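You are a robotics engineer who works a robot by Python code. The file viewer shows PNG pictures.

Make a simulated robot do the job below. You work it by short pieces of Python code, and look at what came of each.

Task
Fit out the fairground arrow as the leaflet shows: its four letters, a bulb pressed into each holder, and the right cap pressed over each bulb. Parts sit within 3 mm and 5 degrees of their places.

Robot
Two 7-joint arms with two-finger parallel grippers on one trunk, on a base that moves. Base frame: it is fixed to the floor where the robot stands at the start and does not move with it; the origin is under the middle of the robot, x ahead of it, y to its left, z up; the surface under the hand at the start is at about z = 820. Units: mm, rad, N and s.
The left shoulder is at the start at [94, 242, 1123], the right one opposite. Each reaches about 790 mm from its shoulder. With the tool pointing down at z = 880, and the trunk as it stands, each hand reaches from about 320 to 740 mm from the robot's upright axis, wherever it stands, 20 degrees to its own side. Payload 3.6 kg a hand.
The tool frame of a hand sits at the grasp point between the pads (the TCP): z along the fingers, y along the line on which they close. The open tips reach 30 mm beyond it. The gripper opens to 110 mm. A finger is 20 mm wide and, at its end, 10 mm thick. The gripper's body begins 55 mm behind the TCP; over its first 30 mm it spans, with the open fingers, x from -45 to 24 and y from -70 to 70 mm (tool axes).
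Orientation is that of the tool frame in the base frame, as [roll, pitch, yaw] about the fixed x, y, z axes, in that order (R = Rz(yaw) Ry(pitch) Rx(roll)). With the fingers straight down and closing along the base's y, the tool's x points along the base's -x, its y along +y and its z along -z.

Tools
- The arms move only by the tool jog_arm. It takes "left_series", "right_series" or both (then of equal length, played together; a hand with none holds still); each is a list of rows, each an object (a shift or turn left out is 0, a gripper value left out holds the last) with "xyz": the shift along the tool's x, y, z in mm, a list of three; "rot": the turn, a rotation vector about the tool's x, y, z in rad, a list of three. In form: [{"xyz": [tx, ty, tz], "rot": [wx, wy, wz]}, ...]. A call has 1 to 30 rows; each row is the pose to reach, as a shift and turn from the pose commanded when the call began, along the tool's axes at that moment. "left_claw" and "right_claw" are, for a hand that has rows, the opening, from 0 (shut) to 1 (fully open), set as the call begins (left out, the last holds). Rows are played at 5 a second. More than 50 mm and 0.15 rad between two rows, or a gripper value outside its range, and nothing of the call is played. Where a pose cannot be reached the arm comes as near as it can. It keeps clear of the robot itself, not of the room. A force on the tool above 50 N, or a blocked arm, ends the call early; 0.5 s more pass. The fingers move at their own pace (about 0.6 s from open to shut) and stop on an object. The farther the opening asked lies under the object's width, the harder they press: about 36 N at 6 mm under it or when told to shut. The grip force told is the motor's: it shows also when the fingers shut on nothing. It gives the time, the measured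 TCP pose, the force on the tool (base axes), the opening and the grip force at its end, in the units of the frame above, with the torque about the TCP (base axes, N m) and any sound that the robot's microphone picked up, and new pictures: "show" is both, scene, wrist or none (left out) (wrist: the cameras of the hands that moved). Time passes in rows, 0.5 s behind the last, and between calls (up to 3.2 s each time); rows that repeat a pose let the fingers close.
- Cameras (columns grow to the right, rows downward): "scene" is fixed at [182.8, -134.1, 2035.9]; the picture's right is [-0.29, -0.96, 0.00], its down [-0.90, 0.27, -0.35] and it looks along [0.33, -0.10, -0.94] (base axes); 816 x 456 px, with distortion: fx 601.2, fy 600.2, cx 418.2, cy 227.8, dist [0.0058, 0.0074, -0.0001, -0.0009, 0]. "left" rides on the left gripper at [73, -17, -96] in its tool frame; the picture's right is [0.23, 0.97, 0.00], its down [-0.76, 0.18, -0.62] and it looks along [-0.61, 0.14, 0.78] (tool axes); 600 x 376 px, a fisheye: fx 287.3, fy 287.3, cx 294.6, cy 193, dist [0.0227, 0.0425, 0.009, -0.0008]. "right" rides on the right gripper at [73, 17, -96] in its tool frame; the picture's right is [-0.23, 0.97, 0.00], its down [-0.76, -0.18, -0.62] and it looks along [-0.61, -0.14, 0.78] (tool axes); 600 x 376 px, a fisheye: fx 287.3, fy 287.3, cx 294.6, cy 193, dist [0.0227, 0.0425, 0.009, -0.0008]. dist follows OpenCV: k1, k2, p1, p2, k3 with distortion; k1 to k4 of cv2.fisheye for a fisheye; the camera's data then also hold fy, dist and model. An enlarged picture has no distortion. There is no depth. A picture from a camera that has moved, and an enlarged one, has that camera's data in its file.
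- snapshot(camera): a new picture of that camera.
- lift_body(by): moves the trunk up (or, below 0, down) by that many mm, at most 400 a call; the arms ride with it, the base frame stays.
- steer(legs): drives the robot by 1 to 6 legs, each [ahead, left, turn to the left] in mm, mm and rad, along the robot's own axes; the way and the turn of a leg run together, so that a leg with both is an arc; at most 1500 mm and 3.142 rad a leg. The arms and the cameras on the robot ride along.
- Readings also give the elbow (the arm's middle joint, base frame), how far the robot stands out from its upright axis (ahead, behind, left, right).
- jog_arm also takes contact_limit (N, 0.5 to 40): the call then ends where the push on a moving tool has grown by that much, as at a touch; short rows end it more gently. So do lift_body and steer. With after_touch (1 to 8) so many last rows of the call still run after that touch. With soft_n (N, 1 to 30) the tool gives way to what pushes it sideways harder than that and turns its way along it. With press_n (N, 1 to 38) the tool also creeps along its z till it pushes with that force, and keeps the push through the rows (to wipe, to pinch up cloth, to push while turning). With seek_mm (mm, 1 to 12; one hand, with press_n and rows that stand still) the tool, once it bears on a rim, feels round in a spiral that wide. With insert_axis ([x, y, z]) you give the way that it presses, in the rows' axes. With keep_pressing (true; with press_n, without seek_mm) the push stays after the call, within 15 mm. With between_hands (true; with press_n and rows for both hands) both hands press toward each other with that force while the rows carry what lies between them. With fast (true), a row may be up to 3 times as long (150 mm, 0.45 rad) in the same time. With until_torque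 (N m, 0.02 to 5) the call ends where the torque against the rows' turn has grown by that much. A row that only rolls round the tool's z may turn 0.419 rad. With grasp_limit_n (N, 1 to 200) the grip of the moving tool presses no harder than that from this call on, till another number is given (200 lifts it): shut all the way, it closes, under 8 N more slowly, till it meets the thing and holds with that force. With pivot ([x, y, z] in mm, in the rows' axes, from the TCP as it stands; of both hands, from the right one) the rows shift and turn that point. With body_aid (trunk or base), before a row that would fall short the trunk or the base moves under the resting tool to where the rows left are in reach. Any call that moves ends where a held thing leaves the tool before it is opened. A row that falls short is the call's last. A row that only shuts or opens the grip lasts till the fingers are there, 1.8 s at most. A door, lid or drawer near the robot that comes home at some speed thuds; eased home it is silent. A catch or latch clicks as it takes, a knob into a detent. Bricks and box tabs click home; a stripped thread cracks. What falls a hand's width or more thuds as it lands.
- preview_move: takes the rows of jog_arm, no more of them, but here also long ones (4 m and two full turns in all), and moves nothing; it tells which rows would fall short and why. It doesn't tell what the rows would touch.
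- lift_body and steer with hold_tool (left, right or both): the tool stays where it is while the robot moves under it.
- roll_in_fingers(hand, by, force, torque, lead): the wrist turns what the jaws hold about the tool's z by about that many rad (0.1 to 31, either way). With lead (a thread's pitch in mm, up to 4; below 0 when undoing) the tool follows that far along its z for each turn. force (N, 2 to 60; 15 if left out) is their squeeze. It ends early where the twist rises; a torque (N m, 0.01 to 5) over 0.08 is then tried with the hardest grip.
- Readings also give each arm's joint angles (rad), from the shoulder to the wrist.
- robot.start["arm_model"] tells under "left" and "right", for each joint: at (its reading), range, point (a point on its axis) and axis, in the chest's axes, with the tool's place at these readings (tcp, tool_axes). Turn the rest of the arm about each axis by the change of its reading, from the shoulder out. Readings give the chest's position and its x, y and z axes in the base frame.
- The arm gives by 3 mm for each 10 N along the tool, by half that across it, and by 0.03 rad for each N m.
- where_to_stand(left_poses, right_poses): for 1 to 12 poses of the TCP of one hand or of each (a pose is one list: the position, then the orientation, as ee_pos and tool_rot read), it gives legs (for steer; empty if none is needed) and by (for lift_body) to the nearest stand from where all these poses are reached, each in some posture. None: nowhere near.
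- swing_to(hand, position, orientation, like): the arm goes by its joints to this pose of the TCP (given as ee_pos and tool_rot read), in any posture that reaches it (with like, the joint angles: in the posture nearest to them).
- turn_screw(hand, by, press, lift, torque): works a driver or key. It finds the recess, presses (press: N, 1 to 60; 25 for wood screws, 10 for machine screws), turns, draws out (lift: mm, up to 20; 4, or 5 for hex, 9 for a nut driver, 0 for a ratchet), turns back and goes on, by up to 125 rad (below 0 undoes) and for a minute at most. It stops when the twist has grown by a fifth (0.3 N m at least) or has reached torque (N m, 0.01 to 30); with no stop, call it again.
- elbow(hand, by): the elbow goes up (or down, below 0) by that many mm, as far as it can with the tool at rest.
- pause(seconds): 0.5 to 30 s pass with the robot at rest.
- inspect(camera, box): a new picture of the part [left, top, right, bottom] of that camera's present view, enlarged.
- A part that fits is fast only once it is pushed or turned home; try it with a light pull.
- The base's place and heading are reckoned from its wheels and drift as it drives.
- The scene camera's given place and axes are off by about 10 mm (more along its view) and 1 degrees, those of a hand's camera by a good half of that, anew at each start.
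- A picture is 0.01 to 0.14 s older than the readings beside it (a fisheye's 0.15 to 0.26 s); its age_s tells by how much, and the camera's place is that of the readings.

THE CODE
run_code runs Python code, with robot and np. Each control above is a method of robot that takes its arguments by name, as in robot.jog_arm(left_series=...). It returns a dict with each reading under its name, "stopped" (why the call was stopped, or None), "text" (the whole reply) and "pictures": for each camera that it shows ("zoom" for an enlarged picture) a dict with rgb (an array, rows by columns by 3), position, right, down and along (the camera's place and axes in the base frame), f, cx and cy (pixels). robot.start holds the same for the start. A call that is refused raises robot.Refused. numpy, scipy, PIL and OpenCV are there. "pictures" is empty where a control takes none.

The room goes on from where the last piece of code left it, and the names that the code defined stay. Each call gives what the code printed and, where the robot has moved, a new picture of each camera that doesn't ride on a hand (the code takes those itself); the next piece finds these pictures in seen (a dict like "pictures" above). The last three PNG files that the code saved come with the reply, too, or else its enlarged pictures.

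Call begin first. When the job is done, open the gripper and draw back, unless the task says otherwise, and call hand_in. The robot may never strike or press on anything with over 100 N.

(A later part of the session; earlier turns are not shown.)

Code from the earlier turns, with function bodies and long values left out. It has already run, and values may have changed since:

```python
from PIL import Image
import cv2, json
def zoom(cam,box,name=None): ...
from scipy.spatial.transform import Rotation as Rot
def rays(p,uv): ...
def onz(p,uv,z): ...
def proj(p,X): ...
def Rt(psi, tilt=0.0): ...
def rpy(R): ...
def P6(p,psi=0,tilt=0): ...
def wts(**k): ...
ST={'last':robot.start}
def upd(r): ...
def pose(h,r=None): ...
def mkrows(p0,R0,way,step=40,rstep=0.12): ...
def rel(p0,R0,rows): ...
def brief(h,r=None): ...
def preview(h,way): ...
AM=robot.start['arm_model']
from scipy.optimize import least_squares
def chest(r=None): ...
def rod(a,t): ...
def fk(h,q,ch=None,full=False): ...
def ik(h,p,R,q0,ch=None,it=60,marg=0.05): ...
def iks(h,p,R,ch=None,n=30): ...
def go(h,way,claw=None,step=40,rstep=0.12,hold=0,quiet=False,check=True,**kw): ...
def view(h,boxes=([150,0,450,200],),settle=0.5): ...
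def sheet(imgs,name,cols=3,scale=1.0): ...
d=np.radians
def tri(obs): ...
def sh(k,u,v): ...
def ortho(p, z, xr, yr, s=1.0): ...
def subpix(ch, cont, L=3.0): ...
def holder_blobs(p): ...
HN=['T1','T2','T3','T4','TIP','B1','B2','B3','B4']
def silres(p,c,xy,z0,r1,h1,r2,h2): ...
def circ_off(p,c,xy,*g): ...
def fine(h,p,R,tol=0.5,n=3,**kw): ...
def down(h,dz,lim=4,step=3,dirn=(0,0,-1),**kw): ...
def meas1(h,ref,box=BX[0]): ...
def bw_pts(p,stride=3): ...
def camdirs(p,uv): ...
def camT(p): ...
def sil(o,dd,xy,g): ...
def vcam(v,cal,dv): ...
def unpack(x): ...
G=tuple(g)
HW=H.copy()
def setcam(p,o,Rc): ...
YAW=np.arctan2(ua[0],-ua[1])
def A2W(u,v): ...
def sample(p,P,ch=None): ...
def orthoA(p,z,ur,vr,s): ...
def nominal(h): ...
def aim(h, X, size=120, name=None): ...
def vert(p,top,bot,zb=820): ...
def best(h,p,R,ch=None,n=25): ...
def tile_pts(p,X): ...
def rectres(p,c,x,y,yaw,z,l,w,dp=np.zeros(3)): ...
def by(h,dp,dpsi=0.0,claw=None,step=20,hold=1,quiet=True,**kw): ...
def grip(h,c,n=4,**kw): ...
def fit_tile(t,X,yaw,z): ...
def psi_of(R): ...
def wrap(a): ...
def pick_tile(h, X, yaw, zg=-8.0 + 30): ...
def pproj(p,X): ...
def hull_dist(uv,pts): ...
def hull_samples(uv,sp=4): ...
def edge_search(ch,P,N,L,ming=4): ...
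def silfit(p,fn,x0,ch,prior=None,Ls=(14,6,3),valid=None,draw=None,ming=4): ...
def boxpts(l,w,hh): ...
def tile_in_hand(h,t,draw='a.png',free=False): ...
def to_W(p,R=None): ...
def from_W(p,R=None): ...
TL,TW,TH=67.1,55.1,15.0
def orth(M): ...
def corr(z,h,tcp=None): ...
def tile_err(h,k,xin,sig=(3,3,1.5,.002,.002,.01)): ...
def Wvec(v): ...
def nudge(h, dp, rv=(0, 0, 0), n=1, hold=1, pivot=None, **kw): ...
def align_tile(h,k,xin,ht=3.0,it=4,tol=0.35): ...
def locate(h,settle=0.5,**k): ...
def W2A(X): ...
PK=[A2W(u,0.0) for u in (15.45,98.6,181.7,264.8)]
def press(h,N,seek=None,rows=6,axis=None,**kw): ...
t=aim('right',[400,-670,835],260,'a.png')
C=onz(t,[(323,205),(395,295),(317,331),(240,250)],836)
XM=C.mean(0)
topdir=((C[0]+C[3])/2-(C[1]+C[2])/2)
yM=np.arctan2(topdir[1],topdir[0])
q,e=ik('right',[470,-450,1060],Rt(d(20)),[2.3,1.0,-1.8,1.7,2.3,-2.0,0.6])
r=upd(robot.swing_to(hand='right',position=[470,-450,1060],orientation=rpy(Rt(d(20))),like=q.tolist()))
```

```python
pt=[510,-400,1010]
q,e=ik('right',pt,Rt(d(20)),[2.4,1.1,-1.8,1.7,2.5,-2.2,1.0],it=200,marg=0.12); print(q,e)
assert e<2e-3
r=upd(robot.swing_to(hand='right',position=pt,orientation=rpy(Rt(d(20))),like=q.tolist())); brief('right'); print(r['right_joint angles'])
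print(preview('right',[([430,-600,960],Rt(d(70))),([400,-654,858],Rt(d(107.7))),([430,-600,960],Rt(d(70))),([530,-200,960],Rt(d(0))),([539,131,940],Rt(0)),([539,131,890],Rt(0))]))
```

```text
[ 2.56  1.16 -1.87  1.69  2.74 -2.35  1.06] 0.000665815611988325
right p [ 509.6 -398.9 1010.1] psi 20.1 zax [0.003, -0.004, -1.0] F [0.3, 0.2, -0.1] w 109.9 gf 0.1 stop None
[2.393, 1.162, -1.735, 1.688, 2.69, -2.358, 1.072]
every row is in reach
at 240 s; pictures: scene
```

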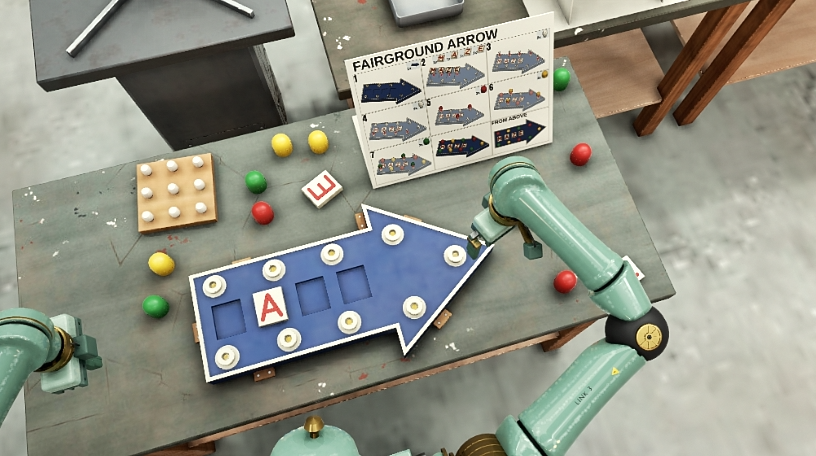

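```python
def fit_tile2(t,X,yaw,z=835.8,draw=True):
    def fn(x):
        return np.r_[x[:2],x[2]]+(boxpts(TL,TW,-TH))@Rot.from_euler('z',x[3]).as_matrix().T
    ch=t['rgb'][...,0].astype(np.float32)
    x0,e0=fit_tile(t,X,yaw,z)
    x,e,n=silfit(t,fn,[x0[0],x0[1],z,x0[2]],ch,prior=np.array([5,5,1.5,.05]),Ls=(8,4,3),draw=draw)
    return x,e,n
def pick_tile(h,X,yaw,it=2):
    for i in range(it):
        upd(robot.pause(seconds=.5))
        t=aim(h,np.r_[X[:2],836],200); x,e,n=fit_tile2(t,X,yaw); p,R=pose(h)
        dp=np.r_[x[:2]-p[:2],0]; dps=wrap(2*(x[3]-psi_of(R)))/2
        print('tile',x[:3],'yaw %.2f med %.2f n %d'%(np.degrees(x[3]),e,n),'dp',dp,'dpsi %.2f'%np.degrees(dps))
        X=x[:2]; yaw=x[3]
        zt=x[2]+22.5+(30 if i<it-1 else 10)
        go(h,(np.r_[x[:2],zt],Rt(psi_of(R)+dps)),claw=0.68,step=15,hold=1,quiet=True)
    r=down(h,10,lim=5,step=2.5)
    upd(robot.pause(seconds=.5)); t2=aim(h,np.r_[X[:2],836],240); x,e,n=fit_tile2(t2,X,yaw); p,R=pose(h)
    print('in tool',R.T@(x[:3]-p),'dpsi %.2f'%np.degrees(wrap(2*(x[3]-psi_of(R)))/2))
    sheet([t['dbg'],t2['dbg']],'a.png',2)
    return x
go('right',[([430,-600,960],Rt(d(70))),([400,-654,915],Rt(d(107.7)))],claw=0.68)
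xM=pick_tile('right',XM,yM)
```

```text
right p [ 399.4 -655.5  913.7] psi 107.9 zax [-0.007, 0.009, -1.0] F [-0.1, -0.2, 0.2] w 75.2 gf 0.0 stop None
tile [ 397.33 -657.39  837.54] yaw 107.39 med 0.17 n 260 dp [-2.07 -1.89  0.  ] dpsi -0.36
tile [ 398.41 -657.11  837.05] yaw 107.35 med 0.20 n 291 dp [1.21 0.49 0.  ] dpsi 0.23
right p [ 398.7 -657.6  859.7] psi 107.5 zax [-0.005, -0.004, -1.0] F [-0.3, 0.5, -0.9] w 75.2 gf 0.0 stop None
in tool [-0.45  0.77 23.49] dpsi -0.12
at 248 s; pictures: scene, a.png
```

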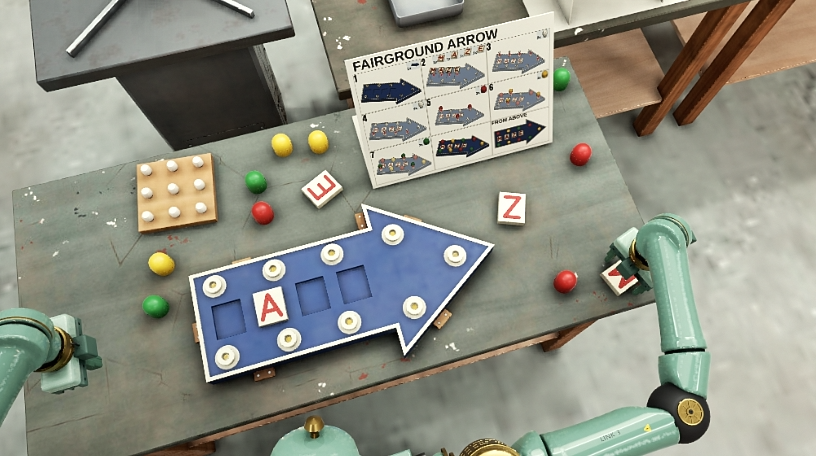

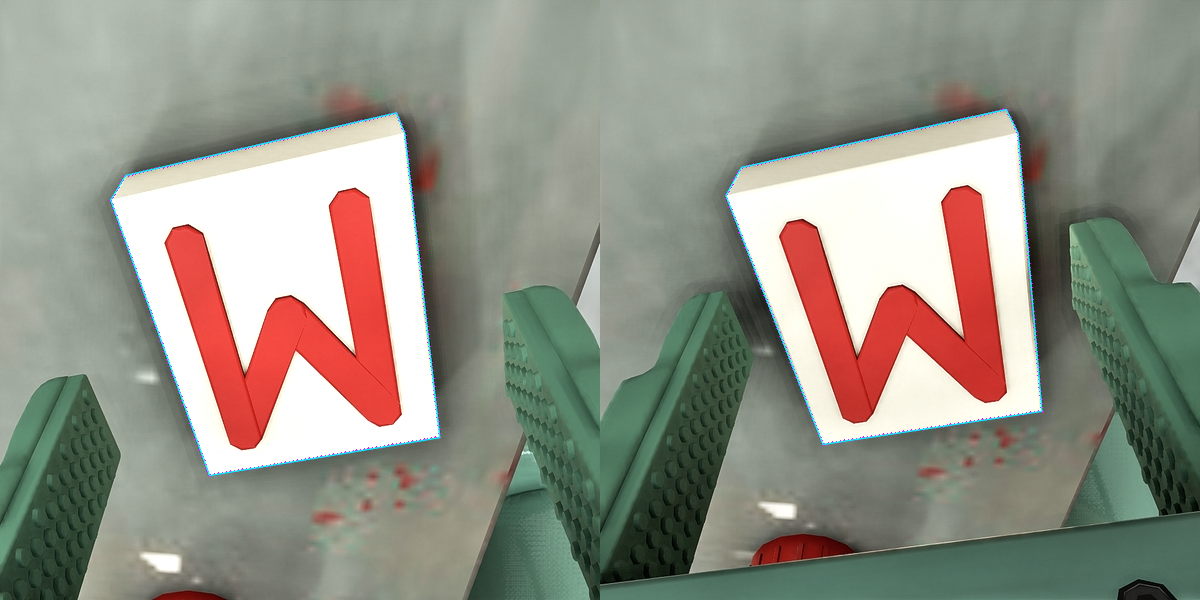

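```python
nudge('right',[0,0,-1.5])
grip('right',0.0,5)
nudge('right',[0,0,15],n=3); nudge('right',[0,0,80],n=4)
def inhand(h):
    upd(robot.pause(seconds=.5)); p,R=pose(h); t=aim(h,p+R@[0,0,22],240)
    x,e,n=tile_in_hand(h,t,draw=True); print('in hand',x[:3],np.degrees(x[3:6]),'%.2f'%e,n); ST['t']=t; return x
TIH=inhand('right')
go('right',[([440,-580,960],Rt(d(70))),([530,-200,960],Rt(d(0))),(np.r_[PK[0],945],Rt(YAW))],step=30,rstep=0.1)
go('right',[(np.r_[PK[0],920],Rt(YAW))],step=15); print(ST['last']['right_joint angles'])
TIH=inhand('right')
e=align_tile('right',0,TIH,ht=3,it=4,tol=0.4)
p,R=pose('right'); t=aim('right',p+R@[0,0,28],240); sheet([ST['t']['dbg'],t['rgb']],'a.png',2)
```

```text
right p [ 399.  -655.9  860.4] psi 107.5 zax [-0.005, -0.004, -1.0] F [-0.6, 0.1, 1.8] w 54.7 gf 35.8 stop None
in hand [ 0.37  0.21 22.07] [0.25 0.12 0.09] 0.10 270
right p [540.  133.2 945.2] psi -0.7 zax [-0.001, 0.001, -1.0] F [0.1, -0.2, -0.9] w 54.7 gf 35.6 stop None
right p [541.  127.4 920.4] psi -1.1 zax [0.001, -0.002, -1.0] F [-0.3, -0.3, 0.6] w 54.7 gf 35.9 stop None
[2.142, -0.269, -1.719, 0.965, 2.496, -1.866, 1.824]
in hand [ 0.28  0.2  22.16] [0.38 0.03 0.11] 0.09 257
  locate right p [541.09 128.93 921.22] corr [-0.01  1.53  0.62] [ 0.15 -0.11 -0.1 ] rms 0.15 sd [0.05 0.04 0.09] {'T1': 9, 'T2': 14, 'T3': 36, 'T4': 23, 'B1': 428, 'B2': 109, 'B3': 38}
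  tile to pocket [-1.28  2.61] height 24.1 dpsi 0.39 tilt [ 0.07 -0.31]
  locate right p [539.78 131.55 899.14] corr [ 1.28 -0.95  0.84] [ 0.06 -0.01  0.05] rms 0.14 sd [0.04 0.03 0.08] {'T1': 20, 'T2': 17, 'T3': 33, 'T4': 26, 'B1': 495, 'B2': 123}
  tile to pocket [0.05 0.02] height 2.0 dpsi -0.10 tilt [ 0.03 -0.35]
at 264 s; pictures: scene, a.png
```

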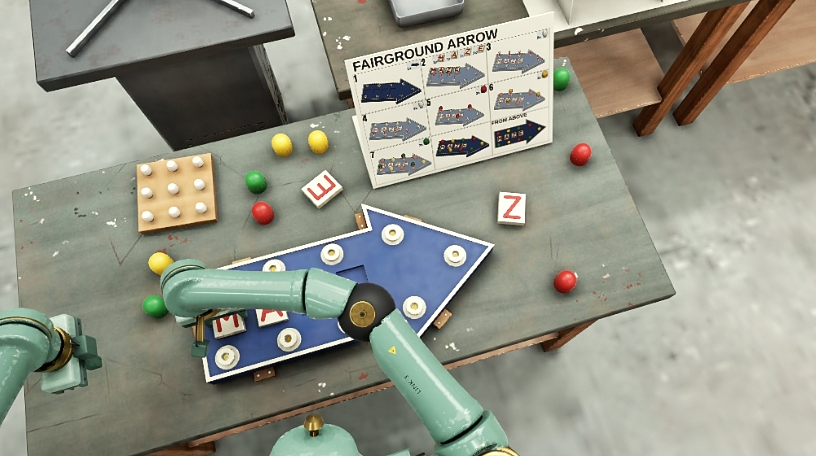

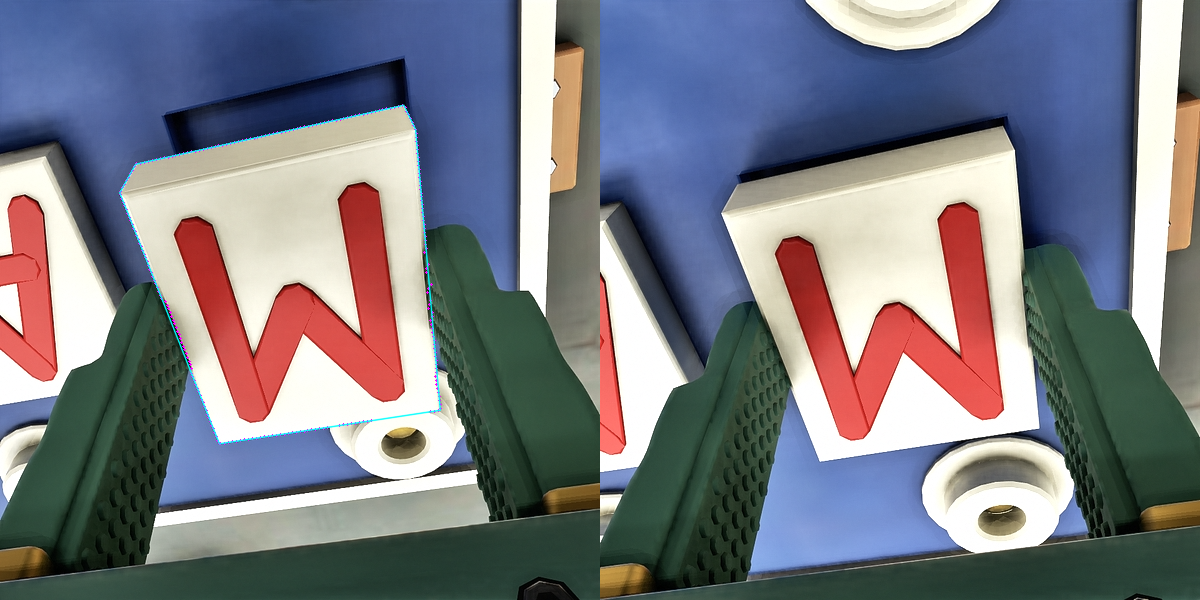

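```python
def seat_tile(h,k,xin):
    r=press(h,8,seek=2)
    e,dps,_=tile_err(h,k,xin)
    if e[2]>-4.5: print('NOT IN'); return False
    nudge(h,[0,0,1.5]); grip(h,0.58); nudge(h,[0,0,15],n=3); nudge(h,[0,0,50],n=3)
    return True
def check_tile(h,k,name='a.png'):
    pw,Rw=locate(h); t=aim(h,from_W(np.r_[PK[k],868]),200); t=corr(t,h,(pw,Rw))
    c=tile_pts(t,np.r_[PK[k],869])
    def f(x):
        Rr=Rot.from_rotvec(x[3:]).as_matrix(); n=Rr[:,2]; dd=rays(t,c); X=t['position']+dd*(((x[:3]-t['position'])@n)/(dd@n))[:,None]
        Lc=(X-x[:3])@Rr; return np.maximum(np.abs(Lc[:,0])-66.86/2,np.abs(Lc[:,1])-55.2/2)
    s=least_squares(f,np.r_[PK[k],869,0,0,YAW],loss='soft_l1',f_scale=0.2); x=s.x
    print('tile',k,'off',x[:2]-PK[k],'top z %.1f'%x[2],'rot',np.degrees(x[3:]-[0,0,YAW]),'rms %.2f'%np.std(s.fun)); Image.fromarray(t['rgb']).save(name)
if seat_tile('right',0,TIH): check_tile('right',0)
```

```text
right p [538.6 134.3 891.5] psi -1.1 zax [0.004, -0.007, -1.0] F [1.9, -8.7, 1.2] w 54.7 gf 35.7 stop None
   > right joints allow a turn about the tool's z of: [1.396, -5.236]
   > the right tool went since the first touch: [-1.0, 1.9, 0.0]
  locate right p [538.21 133.05 891.65] corr [-0.39 -1.25  0.15] [ 0.12 -0.07 -0.06] rms 0.13 sd [0.03 0.03 0.06] {'T1': 32, 'T2': 13, 'T3': 31, 'T4': 24, 'B1': 520, 'B2': 128}
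  tile to pocket [ 1.47 -1.29] height -5.5 dpsi 0.35 tilt [ 0.26 -0.64]
right p [538.1 133.8 892.1] psi -1.2 zax [0.007, -0.01, -1.0] F [-0.5, -0.1, -0.1] w 63.8 gf 0.0 stop None
  locate right p [536.46 136.68 957.85] corr [0.16 0.38 0.15] [ 0.03  0.01 -0.05] rms 0.15 sd [0.06 0.04 0.06] {'T1': 136, 'T2': 20, 'T3': 33, 'T4': 25, 'B1': 326, 'B2': 134, 'B3': 83}
tile 0 off [-0.44  1.23] top z 870.0 rot [-0.44  0.56  0.07] rms 0.21
at 288 s; pictures: scene, a.png
```

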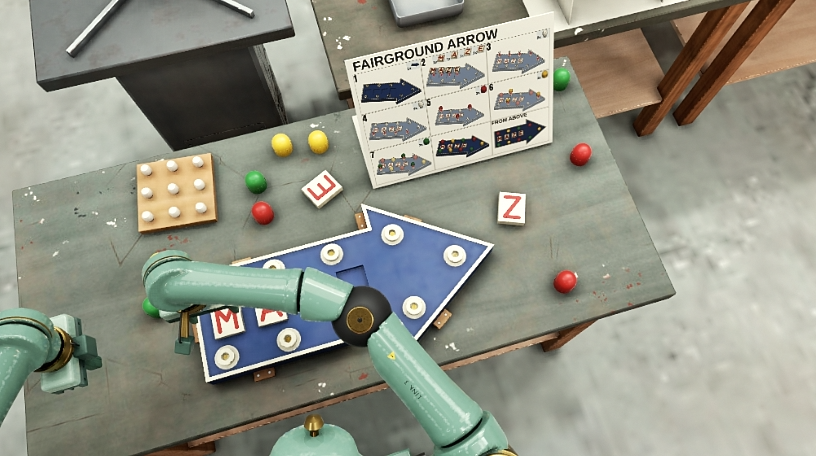

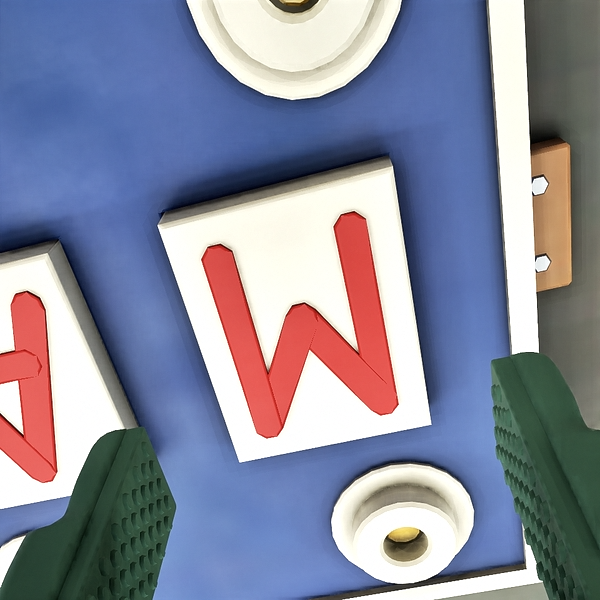

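```python
go('right',[([530,-200,970],Rt(d(40))),([590,-470,950],Rt(d(130)))],claw=0.68)
go('right',[([600,-478,920],Rt(d(160)))]); print(ST['last']['right_joint angles'])
xZ=pick_tile('right',np.array([600,-478.]),d(160))
```

```text
right p [ 588.4 -469.2  949.4] psi 130.0 zax [-0.004, 0.001, -1.0] F [-0.7, 0.0, 0.5] w 74.8 gf 0.1 stop None
right p [ 601.1 -478.1  920.8] psi 160.0 zax [-0.006, -0.003, -1.0] F [-0.1, 0.1, 0.2] w 74.8 gf 0.0 stop None
[1.676, 0.948, -0.937, 1.161, 2.272, -2.538, -1.663]
tile [ 607.3  -489.87  837.85] yaw 157.48 med 0.20 n 265 dp [  6.2  -11.97   0.  ] dpsi -2.30
tile [ 607.58 -489.03  837.05] yaw 157.47 med 0.17 n 290 dp [-0.42 -0.53  0.  ] dpsi -0.07
right p [ 607.6 -490.2  860.2] psi 157.5 zax [-0.003, -0.003, -1.0] F [0.0, 0.0, -1.0] w 74.8 gf 0.2 stop None
in tool [ 0.43 -0.39 24.56] dpsi -0.07
at 300 s; pictures: scene, a.png
```

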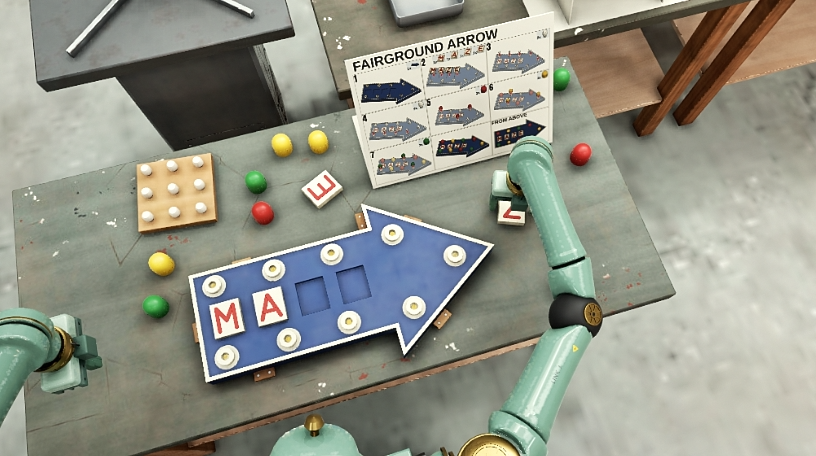

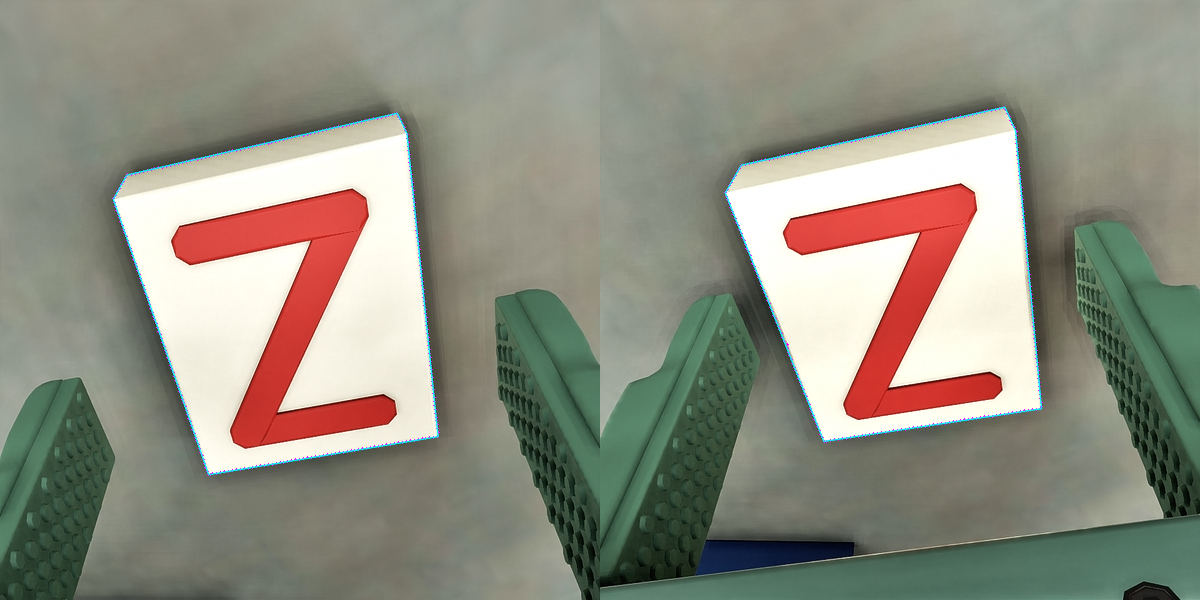

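```python
nudge('right',[0,0,-2.0])
grip('right',0.0,5)
nudge('right',[0,0,15],n=3); nudge('right',[0,0,80],n=4)
TIH=inhand('right')
go('right',[([560,-380,960],Rt(d(90))),([530,-200,960],Rt(d(20)))],step=30,rstep=0.1)
go('right',[(np.r_[PK[2],945],Rt(YAW)),(np.r_[PK[2],920],Rt(YAW))],step=25); print(ST['last']['right_joint angles'])
TIH=inhand('right')
e=align_tile('right',2,TIH,ht=2.5,it=4,tol=0.4)
def seat_tile(h,k,xin,e):
    r=down(h,e[2]+8.5,lim=6,step=1.2)
    e,dps,_=tile_err(h,k,xin)
    if e[2]>-4.0:
        r=press(h,8,seek=2); e,dps,_=tile_err(h,k,xin)
        if e[2]>-4.5: print('NOT IN'); return False
        nudge(h,[0,0,1.5])
    grip(h,0.58); nudge(h,[0,0,15],n=3); nudge(h,[0,0,50],n=3)
    return True
if seat_tile('right',2,TIH,e): check_tile('right',2)
```

```text
right p [ 606.7 -488.6  858.1] psi 157.8 zax [0.004, 0.003, -1.0] F [-0.9, -1.4, -0.1] w 55.0 gf 35.8 stop None
in hand [ 0.46  0.19 21.87] [-0.01  0.03  0.09] 0.10 265
right p [ 528.6 -199.2  959.1] psi 19.9 zax [0.002, 0.004, -1.0] F [-1.7, -0.6, -0.5] w 55.0 gf 35.8 stop None
right p [539.3 -34.7 920. ] psi -1.2 zax [-0.006, -0.006, -1.0] F [0.2, -1.0, 0.2] w 55.0 gf 36.5 stop None
[2.26, 0.251, -1.852, 1.562, 2.466, -1.695, 1.763]
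in hand [ 0.46  0.2  21.8 ] [ 0.09 -0.11  0.08] 0.08 264
  locate right p [539.34 -33.74 920.39] corr [-0.16  0.96  0.19] [-0.01 -0.07  0.02] rms 0.13 sd [0.03 0.03 0.03] {'T1': 60, 'T2': 53, 'T3': 14, 'T4': 38, 'TIP': 35, 'B1': 34, 'B2': 432, 'B3': 275, 'B4': 57}
  tile to pocket [-1.88 -0.73] height 23.6 dpsi 0.35 tilt [-0.17 -0.48]
  locate right p [537.42 -35.64 898.56] corr [-0.48 -0.64 -0.54] [-0.01 -0.03 -0.  ] rms 0.13 sd [0.03 0.03 0.03] {'T1': 52, 'T2': 34, 'T3': 20, 'T4': 34, 'TIP': 22, 'B2': 369, 'B3': 237, 'B4': 25}
  tile to pocket [-0.05  0.87] height 1.8 dpsi -0.14 tilt [-0.03 -0.01]
  locate right p [536.13 -34.86 898.85] corr [ 0.33 -1.56 -0.25] [-0.01 -0.02  0.  ] rms 0.13 sd [0.03 0.03 0.03] {'T1': 54, 'T2': 27, 'T3': 19, 'T4': 31, 'TIP': 20, 'B2': 373, 'B3': 230, 'B4': 26}
  tile to pocket [1.25 0.1 ] height 2.0 dpsi -0.14 tilt [-0.04 -0.01]
  locate right p [537.43 -36.   898.01] corr [-1.07 -0.2  -0.19] [-0.01 -0.01  0.  ] rms 0.13 sd [0.03 0.03 0.03] {'T1': 55, 'T2': 34, 'T3': 20, 'T4': 32, 'TIP': 21, 'B2': 369, 'B3': 255, 'B4': 24}
  tile to pocket [-0.05  1.24] height 1.2 dpsi -0.14 tilt [-0.05 -0.02]
right p [536.7 -35.5 896.9] psi -0.7 zax [-0.005, 0.002, -1.0] F [-2.5, 0.1, -1.4] w 55.0 gf 35.9 stop stopped in row 6 (right hand): the force on the tool changed by as much as was asked; the commanded pose now lies on the row's line, as far along as the tool got
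  locate right p [537.09 -35.55 896.85] corr [ 0.19 -0.05 -0.25] [-0.03 -0.12  0.02] rms 0.13 sd [0.03 0.03 0.03] {'T1': 54, 'T2': 28, 'T3': 20, 'T4': 32, 'TIP': 18, 'B2': 372, 'B3': 231, 'B4': 25}
  tile to pocket [0.44 0.76] height 0.1 dpsi -0.05 tilt [-0.28  0.03]
right p [537.2 -34.8 890.8] psi -0.4 zax [-0.006, -0.001, -1.0] F [-2.5, -1.0, -0.1] w 55.0 gf 35.4 stop stopped in row 6 (right hand): it sank and bears again, or is held from two sides; the commanded pose is now the measured one
   > right joints allow a turn about the tool's z of: [1.745, -5.411]
   > the right tool went since the first touch: [0.0, 0.5, 0.2]
  locate right p [536.97 -34.84 891.59] corr [-0.23 -0.04  0.79] [-0.03  0.02 -0.15] rms 0.13 sd [0.03 0.03 0.03] {'T1': 58, 'T2': 13, 'T3': 17, 'T4': 31, 'TIP': 15, 'B2': 372, 'B3': 212, 'B4': 18}
  tile to pocket [0.55 0.17] height -5.2 dpsi -0.28 tilt [-0.25 -0.15]
right p [536.7 -34.5 893. ] psi -0.7 zax [-0.02, -0.002, -1.0] F [0.6, -1.6, -0.5] w 63.5 gf 0.2 stop None
  locate right p [537.57 -34.27 957.28] corr [-0.53 -0.57  1.28] [ 0.13 -0.02 -0.02] rms 0.14 sd [0.05 0.03 0.03] {'T1': 51, 'T2': 44, 'T3': 61, 'T4': 43, 'TIP': 58, 'B1': 112, 'B2': 362, 'B3': 304, 'B4': 89}
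tile 2 off [-0.43 -0.09] top z 870.4 rot [ 0.02 -0.23  0.04] rms 0.09
at 334 s; pictures: scene, a.png
```

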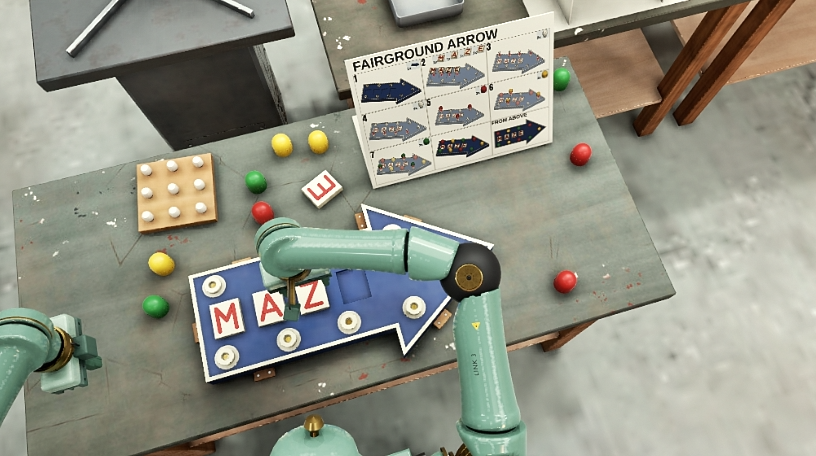

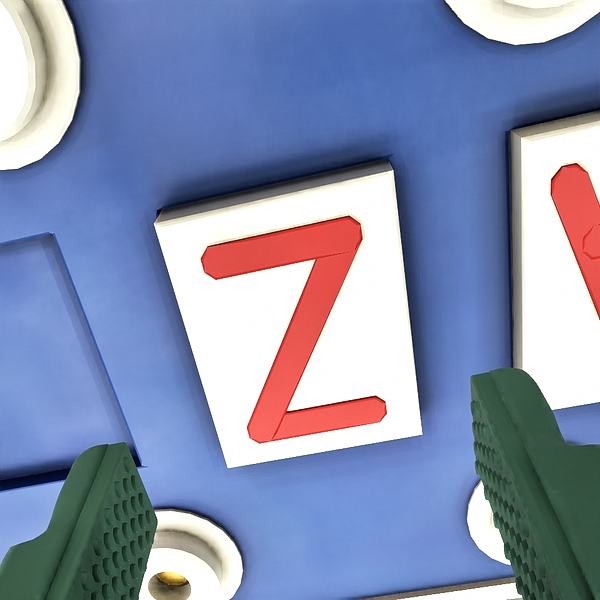

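```python
go('right',[([560,-200,990],Rt(d(60)))])
go('left',[([400,380,980],Rt(d(-130)))]); upd(robot.pause(seconds=.5))
f=corr(robot.snapshot(camera='left')['pictures']['left'],'left'); 
z1=corr(zoom('left',[100,40,400,260]),'left')
sheet([f['rgb'],z1['rgb']],'a.png',2)
print(ST['last']['text'][-420:])
```

```text
right p [ 560.7 -200.2  990.4] psi 59.9 zax [0.002, 0.001, -1.0] F [-0.2, 0.1, -1.2] w 63.5 gf 0.0 stop None
left p [398.4 380.5 979.8] psi -130.1 zax [0.001, -0.002, -1.0] F [-0.2, -0.4, 0.3] w 0.1 gf 25.7 stop None
02, -0.02, -0.02]
right_grip_width: 63.5
right_grip_force: 0.0
right_joint angles: [2.206, 0.684, -1.588, 1.623, 2.595, -2.173, 0.675]
right_elbow: [373.4, -415.5, 1123.3]
trunk travel left (down, up): [-159.0, 605.0]
robot x, y, heading: [0.4, -0.1, 0.001]
stands out: [620.0, 270.0, 615.0, 482.0]
chest position: [110.2, -0.1, 1044.8]
chest axes: [[0.9532, 0.0, -0.3023], [0.0, 1.0, -0.0001], [0.3023, 0.0001, 0.9532]]
at 339 s; pictures: scene, a.png
```

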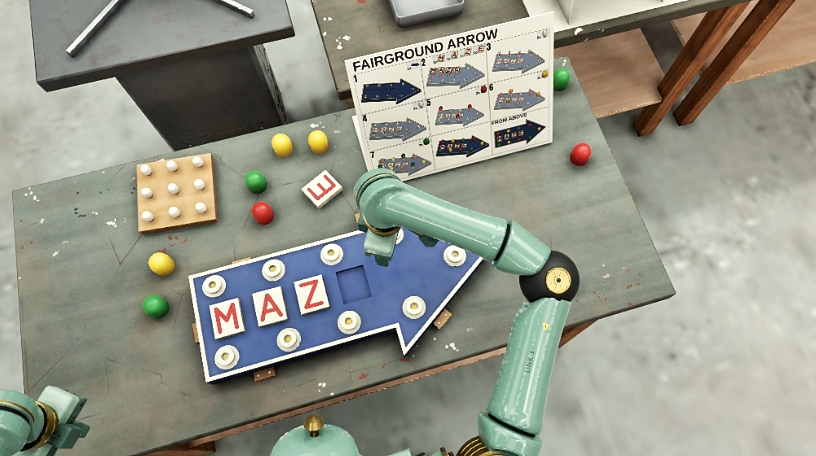

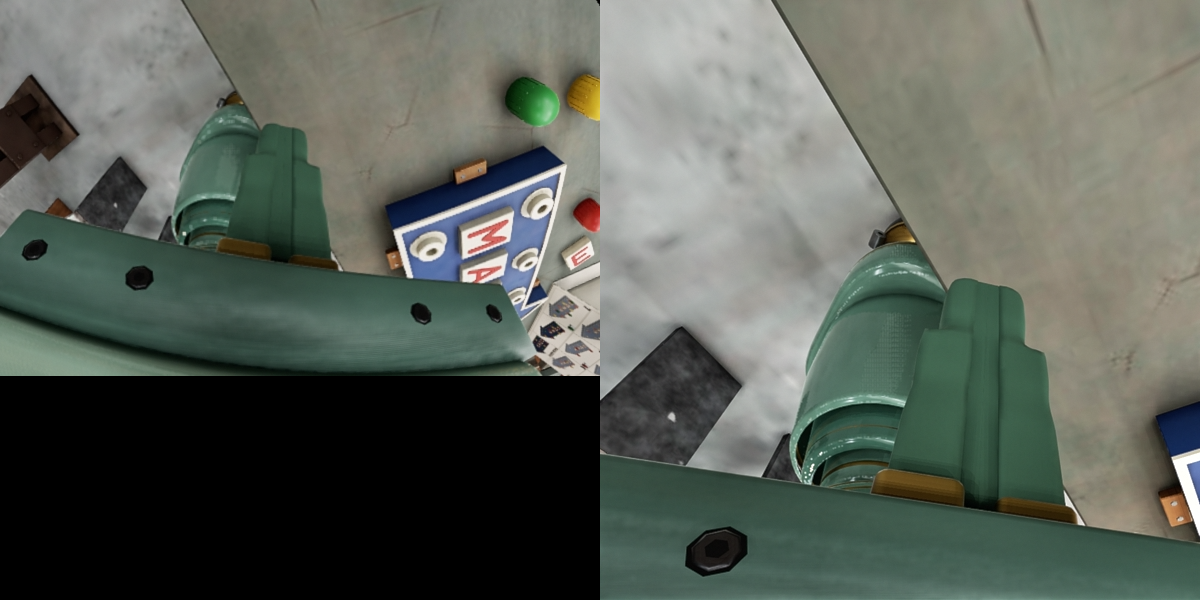

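```python
for p,psi,tl in [([340,450,960],-90,25),([340,450,960],-90,10),([350,430,960],-90,0)]:
    try: go('left',(p,Rt(d(psi),d(tl))),claw=1); break
    except RuntimeError as e: print(str(e)[:200])
upd(robot.pause(seconds=.5))
z1=corr(zoom('left',[130,30,450,250]),'left'); im=z1['rgb'].copy()
for x in (100,200,300,400):
    uv=pproj(z1,np.array([[x,0,z] for z in range(200,1101,100)],float)); cv2.polylines(im,[uv.astype(np.int32)],False,(255,0,0),1); cv2.putText(im,str(x),tuple(uv[3].astype(int)),0,0.4,(255,0,0))
for zz in (400,600,820,1000):
    uv=pproj(z1,np.array([[x,0,zz] for x in range(0,401,100)],float)); cv2.polylines(im,[uv.astype(np.int32)],False,(0,0,255),1); cv2.putText(im,str(zz),tuple(uv[0].astype(int)),0,0.4,(0,0,255))
sheet([im],'a.png',1,1.5)
```

```text
PREVIEW: left hand would fall short: row 3, 7 (row 3: joint 1, 5 at its end (1 is at the shoulder); short by 15.0 mm and 0.122 rad; another posture of the arm reaches the last pose; with body_aid the 
left p [340.9 449.7 962.1] psi -90.1 zax [0.004, -0.173, -0.985] F [0.5, -0.4, 0.4] w 109.9 gf 0.1 stop None
at 341 s; pictures: scene, a.png
```

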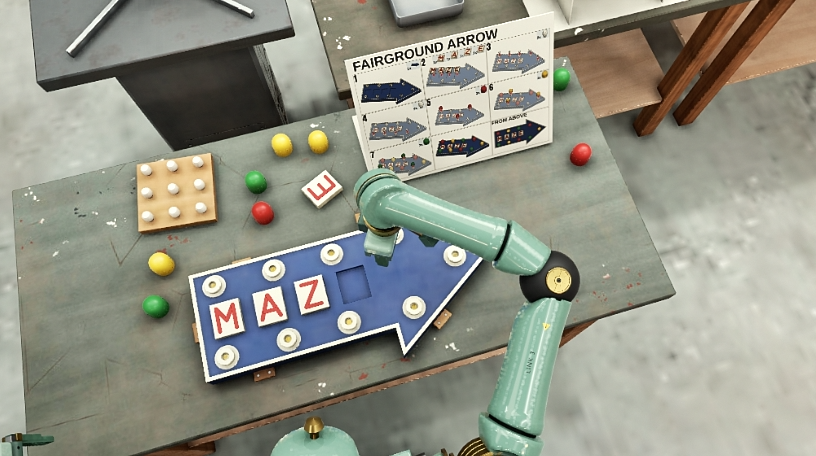

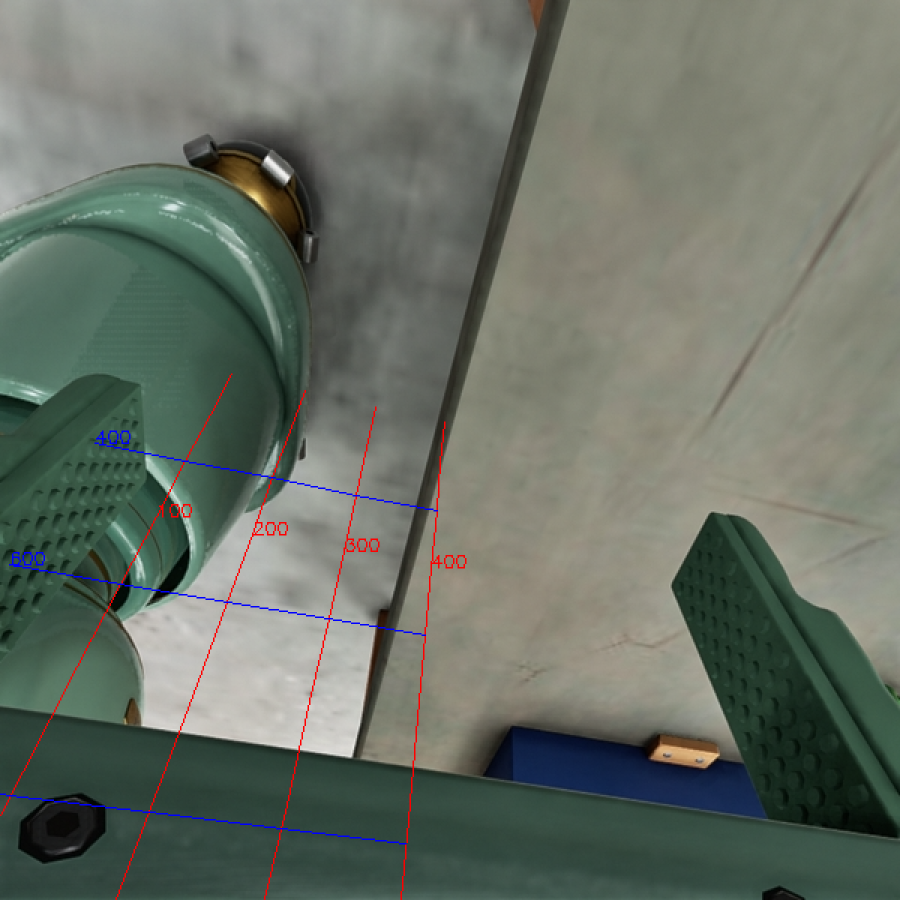

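```python
go('left',[([440,400,980],Rt(d(-90)))])
go('right',[([450,-480,980],Rt(d(60)))]); upd(robot.pause(seconds=.5))
zs=[zoom('scene',b) for b in ([185,240,385,390],[340,195,500,365])]
SC=np.zeros(6)
def scam(z,x=None):
    x=SC if x is None else x; o,Rc=camT(z); return setcam(z,o+x[:3],Rot.from_rotvec(x[3:]).as_matrix()@Rc)
ob=[]
for z in zs:
    for c in holder_blobs(z):
        X=onz(z,c,860).mean(0)[:2]+[6,-22]; j=np.argmin(np.linalg.norm(HW-X,axis=1)); ob.append((z,c,j))
print([HN[o[2]] for o in ob])
def f(x): return np.concatenate([silres(scam(z,x),c,HW[j],*G)/0.5 for z,c,j in ob]+[x/np.r_[10,10,15,.02,.02,.02]])
s=least_squares(f,SC,x_scale='jac'); SC=s.x; print(SC[:3],np.degrees(SC[3:]),np.std(s.fun)*.5)
zb=scam(zoom('scene',[125,145,230,240],'a.png'))
zc=scam(zoom('scene',[235,120,350,235],'b.png'))
```

```text
left p [438.6 402.2 976.5] psi -89.6 zax [-0.01, 0.002, -1.0] F [0.0, 0.8, 1.1] w 109.9 gf 0.1 stop None
right p [ 448.6 -481.1  978.4] psi 60.3 zax [0.003, 0.004, -1.0] F [0.2, 0.8, 1.1] w 63.5 gf 0.0 stop None
['T3', 'T2', 'B3', 'T1', 'B2', 'B1', 'B3', 'B2', 'B1', 'T4', 'T3', 'TIP', 'B3', 'B4', 'B3', 'B2']
[ 350.46 -518.14 -395.71] [31.11 16.    8.6 ] 20.69464926082417
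at 345 s; pictures: scene, a.png, b.png
```

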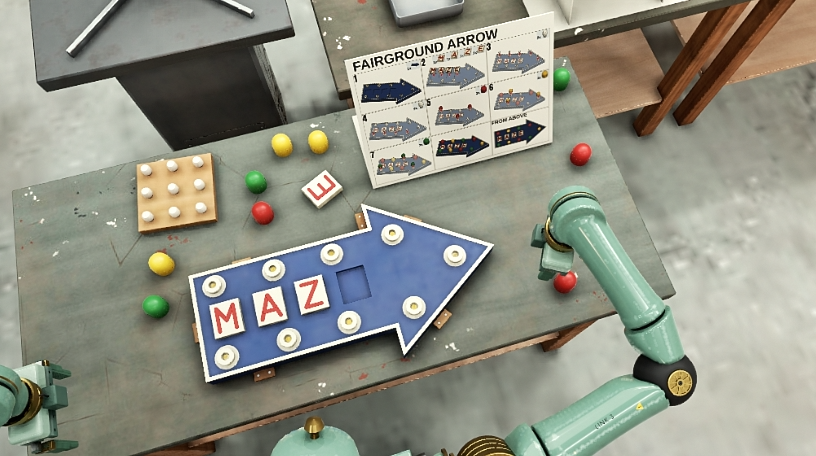

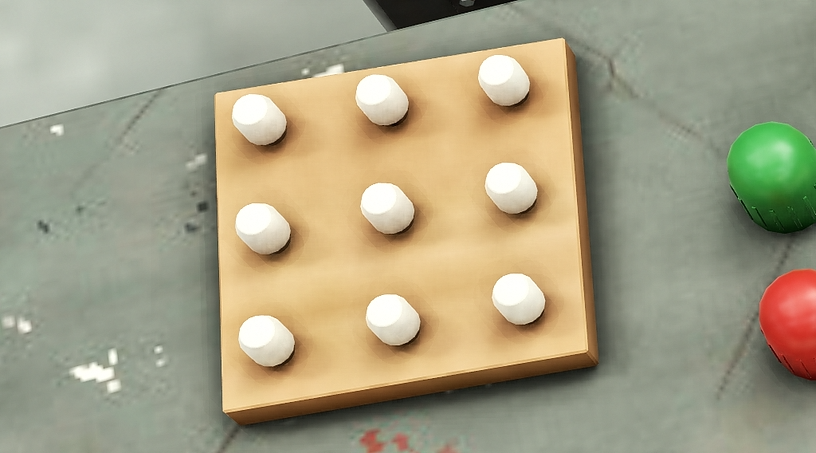

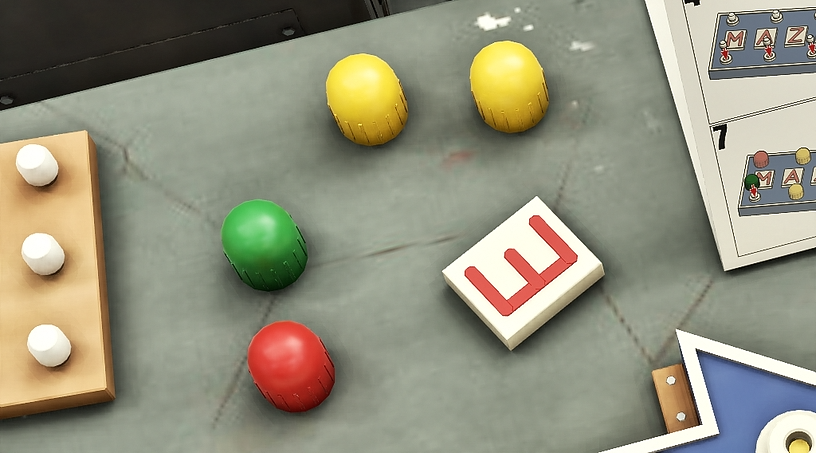

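```python
SC=np.zeros(6)
ob=[o for o in ob if np.linalg.norm(onz(o[0],o[1],860).mean(0)[:2]+[6,-22]-HW[o[2]])<20]; print(len(ob))
s=least_squares(f,SC,x_scale='jac'); SC=s.x; print(SC[:3],np.degrees(SC[3:]),np.std(s.fun)*.5)
zb=scam(zoom('scene',[125,145,230,240])); zc=scam(zoom('scene',[235,120,350,235]))
print('tray',vert(zb,(588,351),(597,365)),vert(zb,(224,412),(238,424)))
tops=[(254,110),(377,91),(500,71),(257,219),(383,199),(508,179),(261,332),(389,311),(515,290)]
for zt in (860,870): print(zt,onz(zb,tops,zt)[:,:2].T)
CAPS={}
for n,uv in [('y2',(367,100)),('y3',(510,87)),('g2',(265,245)),('r1',(291,367))]: CAPS[n]=onz(zc,uv,843)[:2]
S1=scam(robot.snapshot(camera='scene')['pictures']['scene'])
for n,uv in [('g1',(155,306)),('y1',(161,263.5)),('r2',(580.5,154)),('g3',(560,78.5)),('r3',(565,282))]: CAPS[n]=onz(S1,uv,843)[:2]
print(CAPS)
CE=onz(zc,[(443,270),(537,197),(603,262),(508,337)],836); XE=CE.mean(0); tdir=(CE[0]+CE[3]-CE[1]-CE[2]); yE=np.arctan2(tdir[1],tdir[0]); print(XE,np.degrees(yE))
print('table',onz(S1,[(675,293),(14,191),(200,440),(600,117)],820))
print('leaf',onz(S1,[(374,188),(552,142),(352,117)],820))
sheet([zb['rgb']],'a.png',1,0.3)
```

```text
12
[ 11.75   0.04 -12.7 ] [-0.72 -0.09 -0.49] 0.13918280972178676
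tray (array([765.78, 122.11, 820.  ]), np.float64(15.652099746222348)) (array([784.73, 279.43, 820.  ]), np.float64(15.012895879687221))
860 [[913.43 906.81 900.65 859.41 852.82 846.31 804.95 798.49 792.25]
 [237.25 183.23 128.77 243.8  189.25 134.76 250.02 195.4  141.25]]
870 [[907.25 900.68 894.58 853.7  847.16 840.71 799.7  793.3  787.12]
 [234.06 180.5  126.51 240.55 186.47 132.45 246.72 192.57 138.88]]
{'y2': array([892.12, -51.9 ]), 'y3': array([ 876.69, -130.6 ]), 'g2': array([820.73,  21.35]), 'r1': array([745.7 ,  23.02]), 'g1': array([612.81, 268.45]), 'y1': array([697.68, 243.56]), 'r2': array([ 678.9 , -675.74]), 'g3': array([ 875.56, -706.93]), 'r3': array([ 416.92, -531.13])}
[ 770.38 -110.31  836.  ] 114.94050878486682
table [[ 332.14 -747.53  820.  ]
 [ 964.39  525.54  820.  ]
 [ 339.45  234.75  820.  ]
 [ 764.03 -766.97  820.  ]]
leaf [[ 743.83 -218.82  820.  ]
 [ 735.7  -636.17  820.  ]
 [ 931.03 -219.67  820.  ]]
at 345 s; pictures: a.png
```

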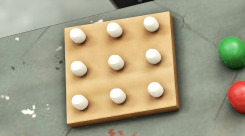

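```python
BU=onz(zb,tops,863)[:,:2]
def chest_at(bx,by_,th,cx=114,cz=1033,pitch=0.322):
    Q=Rot.from_euler('z',th).as_matrix(); return np.array([bx,by_,0])+Q@[cx,0,cz], Q@Rot.from_euler('y',-pitch).as_matrix()
print(chest_at(0,0,0),chest())
def marg(h,p,psi,ch,q0s):
    rg=np.array(AM[h]['range']); b=-1; qb=None
    for q0 in q0s:
        q,e=ik(h,p,Rt(psi),q0,ch,it=80)
        if e<2e-3 and q[5]<0:
            m=np.min(np.minimum(q-rg[:,0],rg[:,1]-q)[[0,1,2,3,4,5]])
            if m>b: b=m; qb=q
    return b,qb
Q0=[[2.2,0.8,-1.7,1.5,2.5,-2.0,0.5],[1.8,0.8,-1.2,1.5,2.4,-2.3,0.5],[2.5,0.8,-2.1,1.5,2.4,-1.7,0.5],[2.2,1.5,-1.7,0.6,2.2,-2.0,0.5]]
T={**{'b%d'%i:BU[i] for i in (0,2,3,6,8)},**{HN[j]:HW[j] for j in range(9)},'E':XE[:2],'PK4':PK[3],**{k:CAPS[k] for k in ('y2','y3','g1','y1','r1')}}
for st in [(80,10,-45),(80,40,-55),(80,60,-45),(80,0,-15),(50,0,-15)]:
    ch=chest_at(st[0],st[1],d(st[2]))
    print(st,' '.join('%s %.2f/%.2f'%(n,marg('left',np.r_[p,880],d(st[2]),ch,Q0)[0],marg('left',np.r_[p,950],d(st[2]),ch,Q0)[0]) for n,p in T.items()))
```

```text
(array([ 114.,    0., 1033.]), array([[ 0.95,  0.  , -0.32],
       [ 0.  ,  1.  ,  0.  ],
       [ 0.32,  0.  ,  0.95]])) (array([ 106.5,    1.3, 1049. ]), array([[ 0.95,  0.  ,  0.3 ],
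       [ 0.  ,  1.  , -0.  ],
       [-0.3 ,  0.  ,  0.95]]))
(80, 10, -45) b0 0.62/0.48 b2 0.64/0.54 b3 0.66/0.42 b6 0.56/0.16 b8 0.59/0.33 T1 0.13/0.08 T2 0.12/0.10 T3 0.30/0.35 T4 0.58/0.38 TIP 0.56/0.37 B1 -1.00/-1.00 B2 -1.00/-1.00 B3 -1.00/-1.00 B4 0.33/0.36 E 0.60/0.41 PK4 0.15/0.21 y2 0.66/0.54 y3 0.67/0.54 g1 0.06/0.12 y1 0.12/0.16 r1 0.58/0.34
(80, 40, -55) b0 0.61/0.51 b2 0.66/0.50 b3 0.37/0.15 b6 0.05/0.06 b8 0.43/0.14 T1 0.11/0.08 T2 0.07/0.07 T3 0.23/0.27 T4 0.58/0.37 TIP 0.58/0.38 B1 -1.00/-1.00 B2 -1.00/-1.00 B3 -1.00/-1.00 B4 0.25/0.31 E 0.59/0.40 PK4 0.08/0.14 y2 0.65/0.53 y3 0.66/0.54 g1 -1.00/-1.00 y1 0.06/0.12 r1 0.56/0.21
(80, 60, -45) b0 0.65/0.59 b2 0.64/0.53 b3 0.64/0.49 b6 0.61/0.21 b8 0.59/0.36 T1 0.10/0.08 T2 0.18/0.24 T3 0.42/0.36 T4 0.58/0.38 TIP 0.55/0.36 B1 -1.00/-1.00 B2 -1.00/-1.00 B3 0.06/0.13 B4 0.52/0.36 E 0.60/0.42 PK4 0.29/0.35 y2 0.68/0.57 y3 0.45/-1.00 g1 0.11/0.12 y1 0.33/0.11 r1 0.58/0.37
(80, 0, -15) b0 -1.00/-1.00 b2 -1.00/-1.00 b3 0.58/0.43 b6 0.63/0.47 b8 0.60/0.43 T1 0.41/0.36 T2 0.55/0.37 T3 0.56/0.36 T4 0.28/0.26 TIP -1.00/-1.00 B1 -1.00/-1.00 B2 0.07/0.13 B3 0.41/0.36 B4 0.25/0.27 E 0.41/0.34 PK4 0.57/0.35 y2 -1.00/-1.00 y3 -1.00/-1.00 g1 0.42/0.30 y1 0.59/0.38 r1 0.58/0.40
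(50, 0, -15) b0 -1.00/-1.00 b2 -1.00/-1.00 b3 -1.00/-1.00 b6 0.66/0.51 b8 0.62/0.46 T1 0.53/0.37 T2 0.58/0.38 T3 0.56/0.36 T4 0.25/0.22 TIP -1.00/-1.00 B1 -1.00/-1.00 B2 0.16/0.21 B3 0.49/0.36 B4 0.28/0.29 E -1.00/-1.00 PK4 0.56/0.35 y2 -1.00/-1.00 y3 -1.00/-1.00 g1 0.54/0.34 y1 0.59/0.40 r1 0.59/0.41
at 345 s; pictures: none, as the robot has not moved
```

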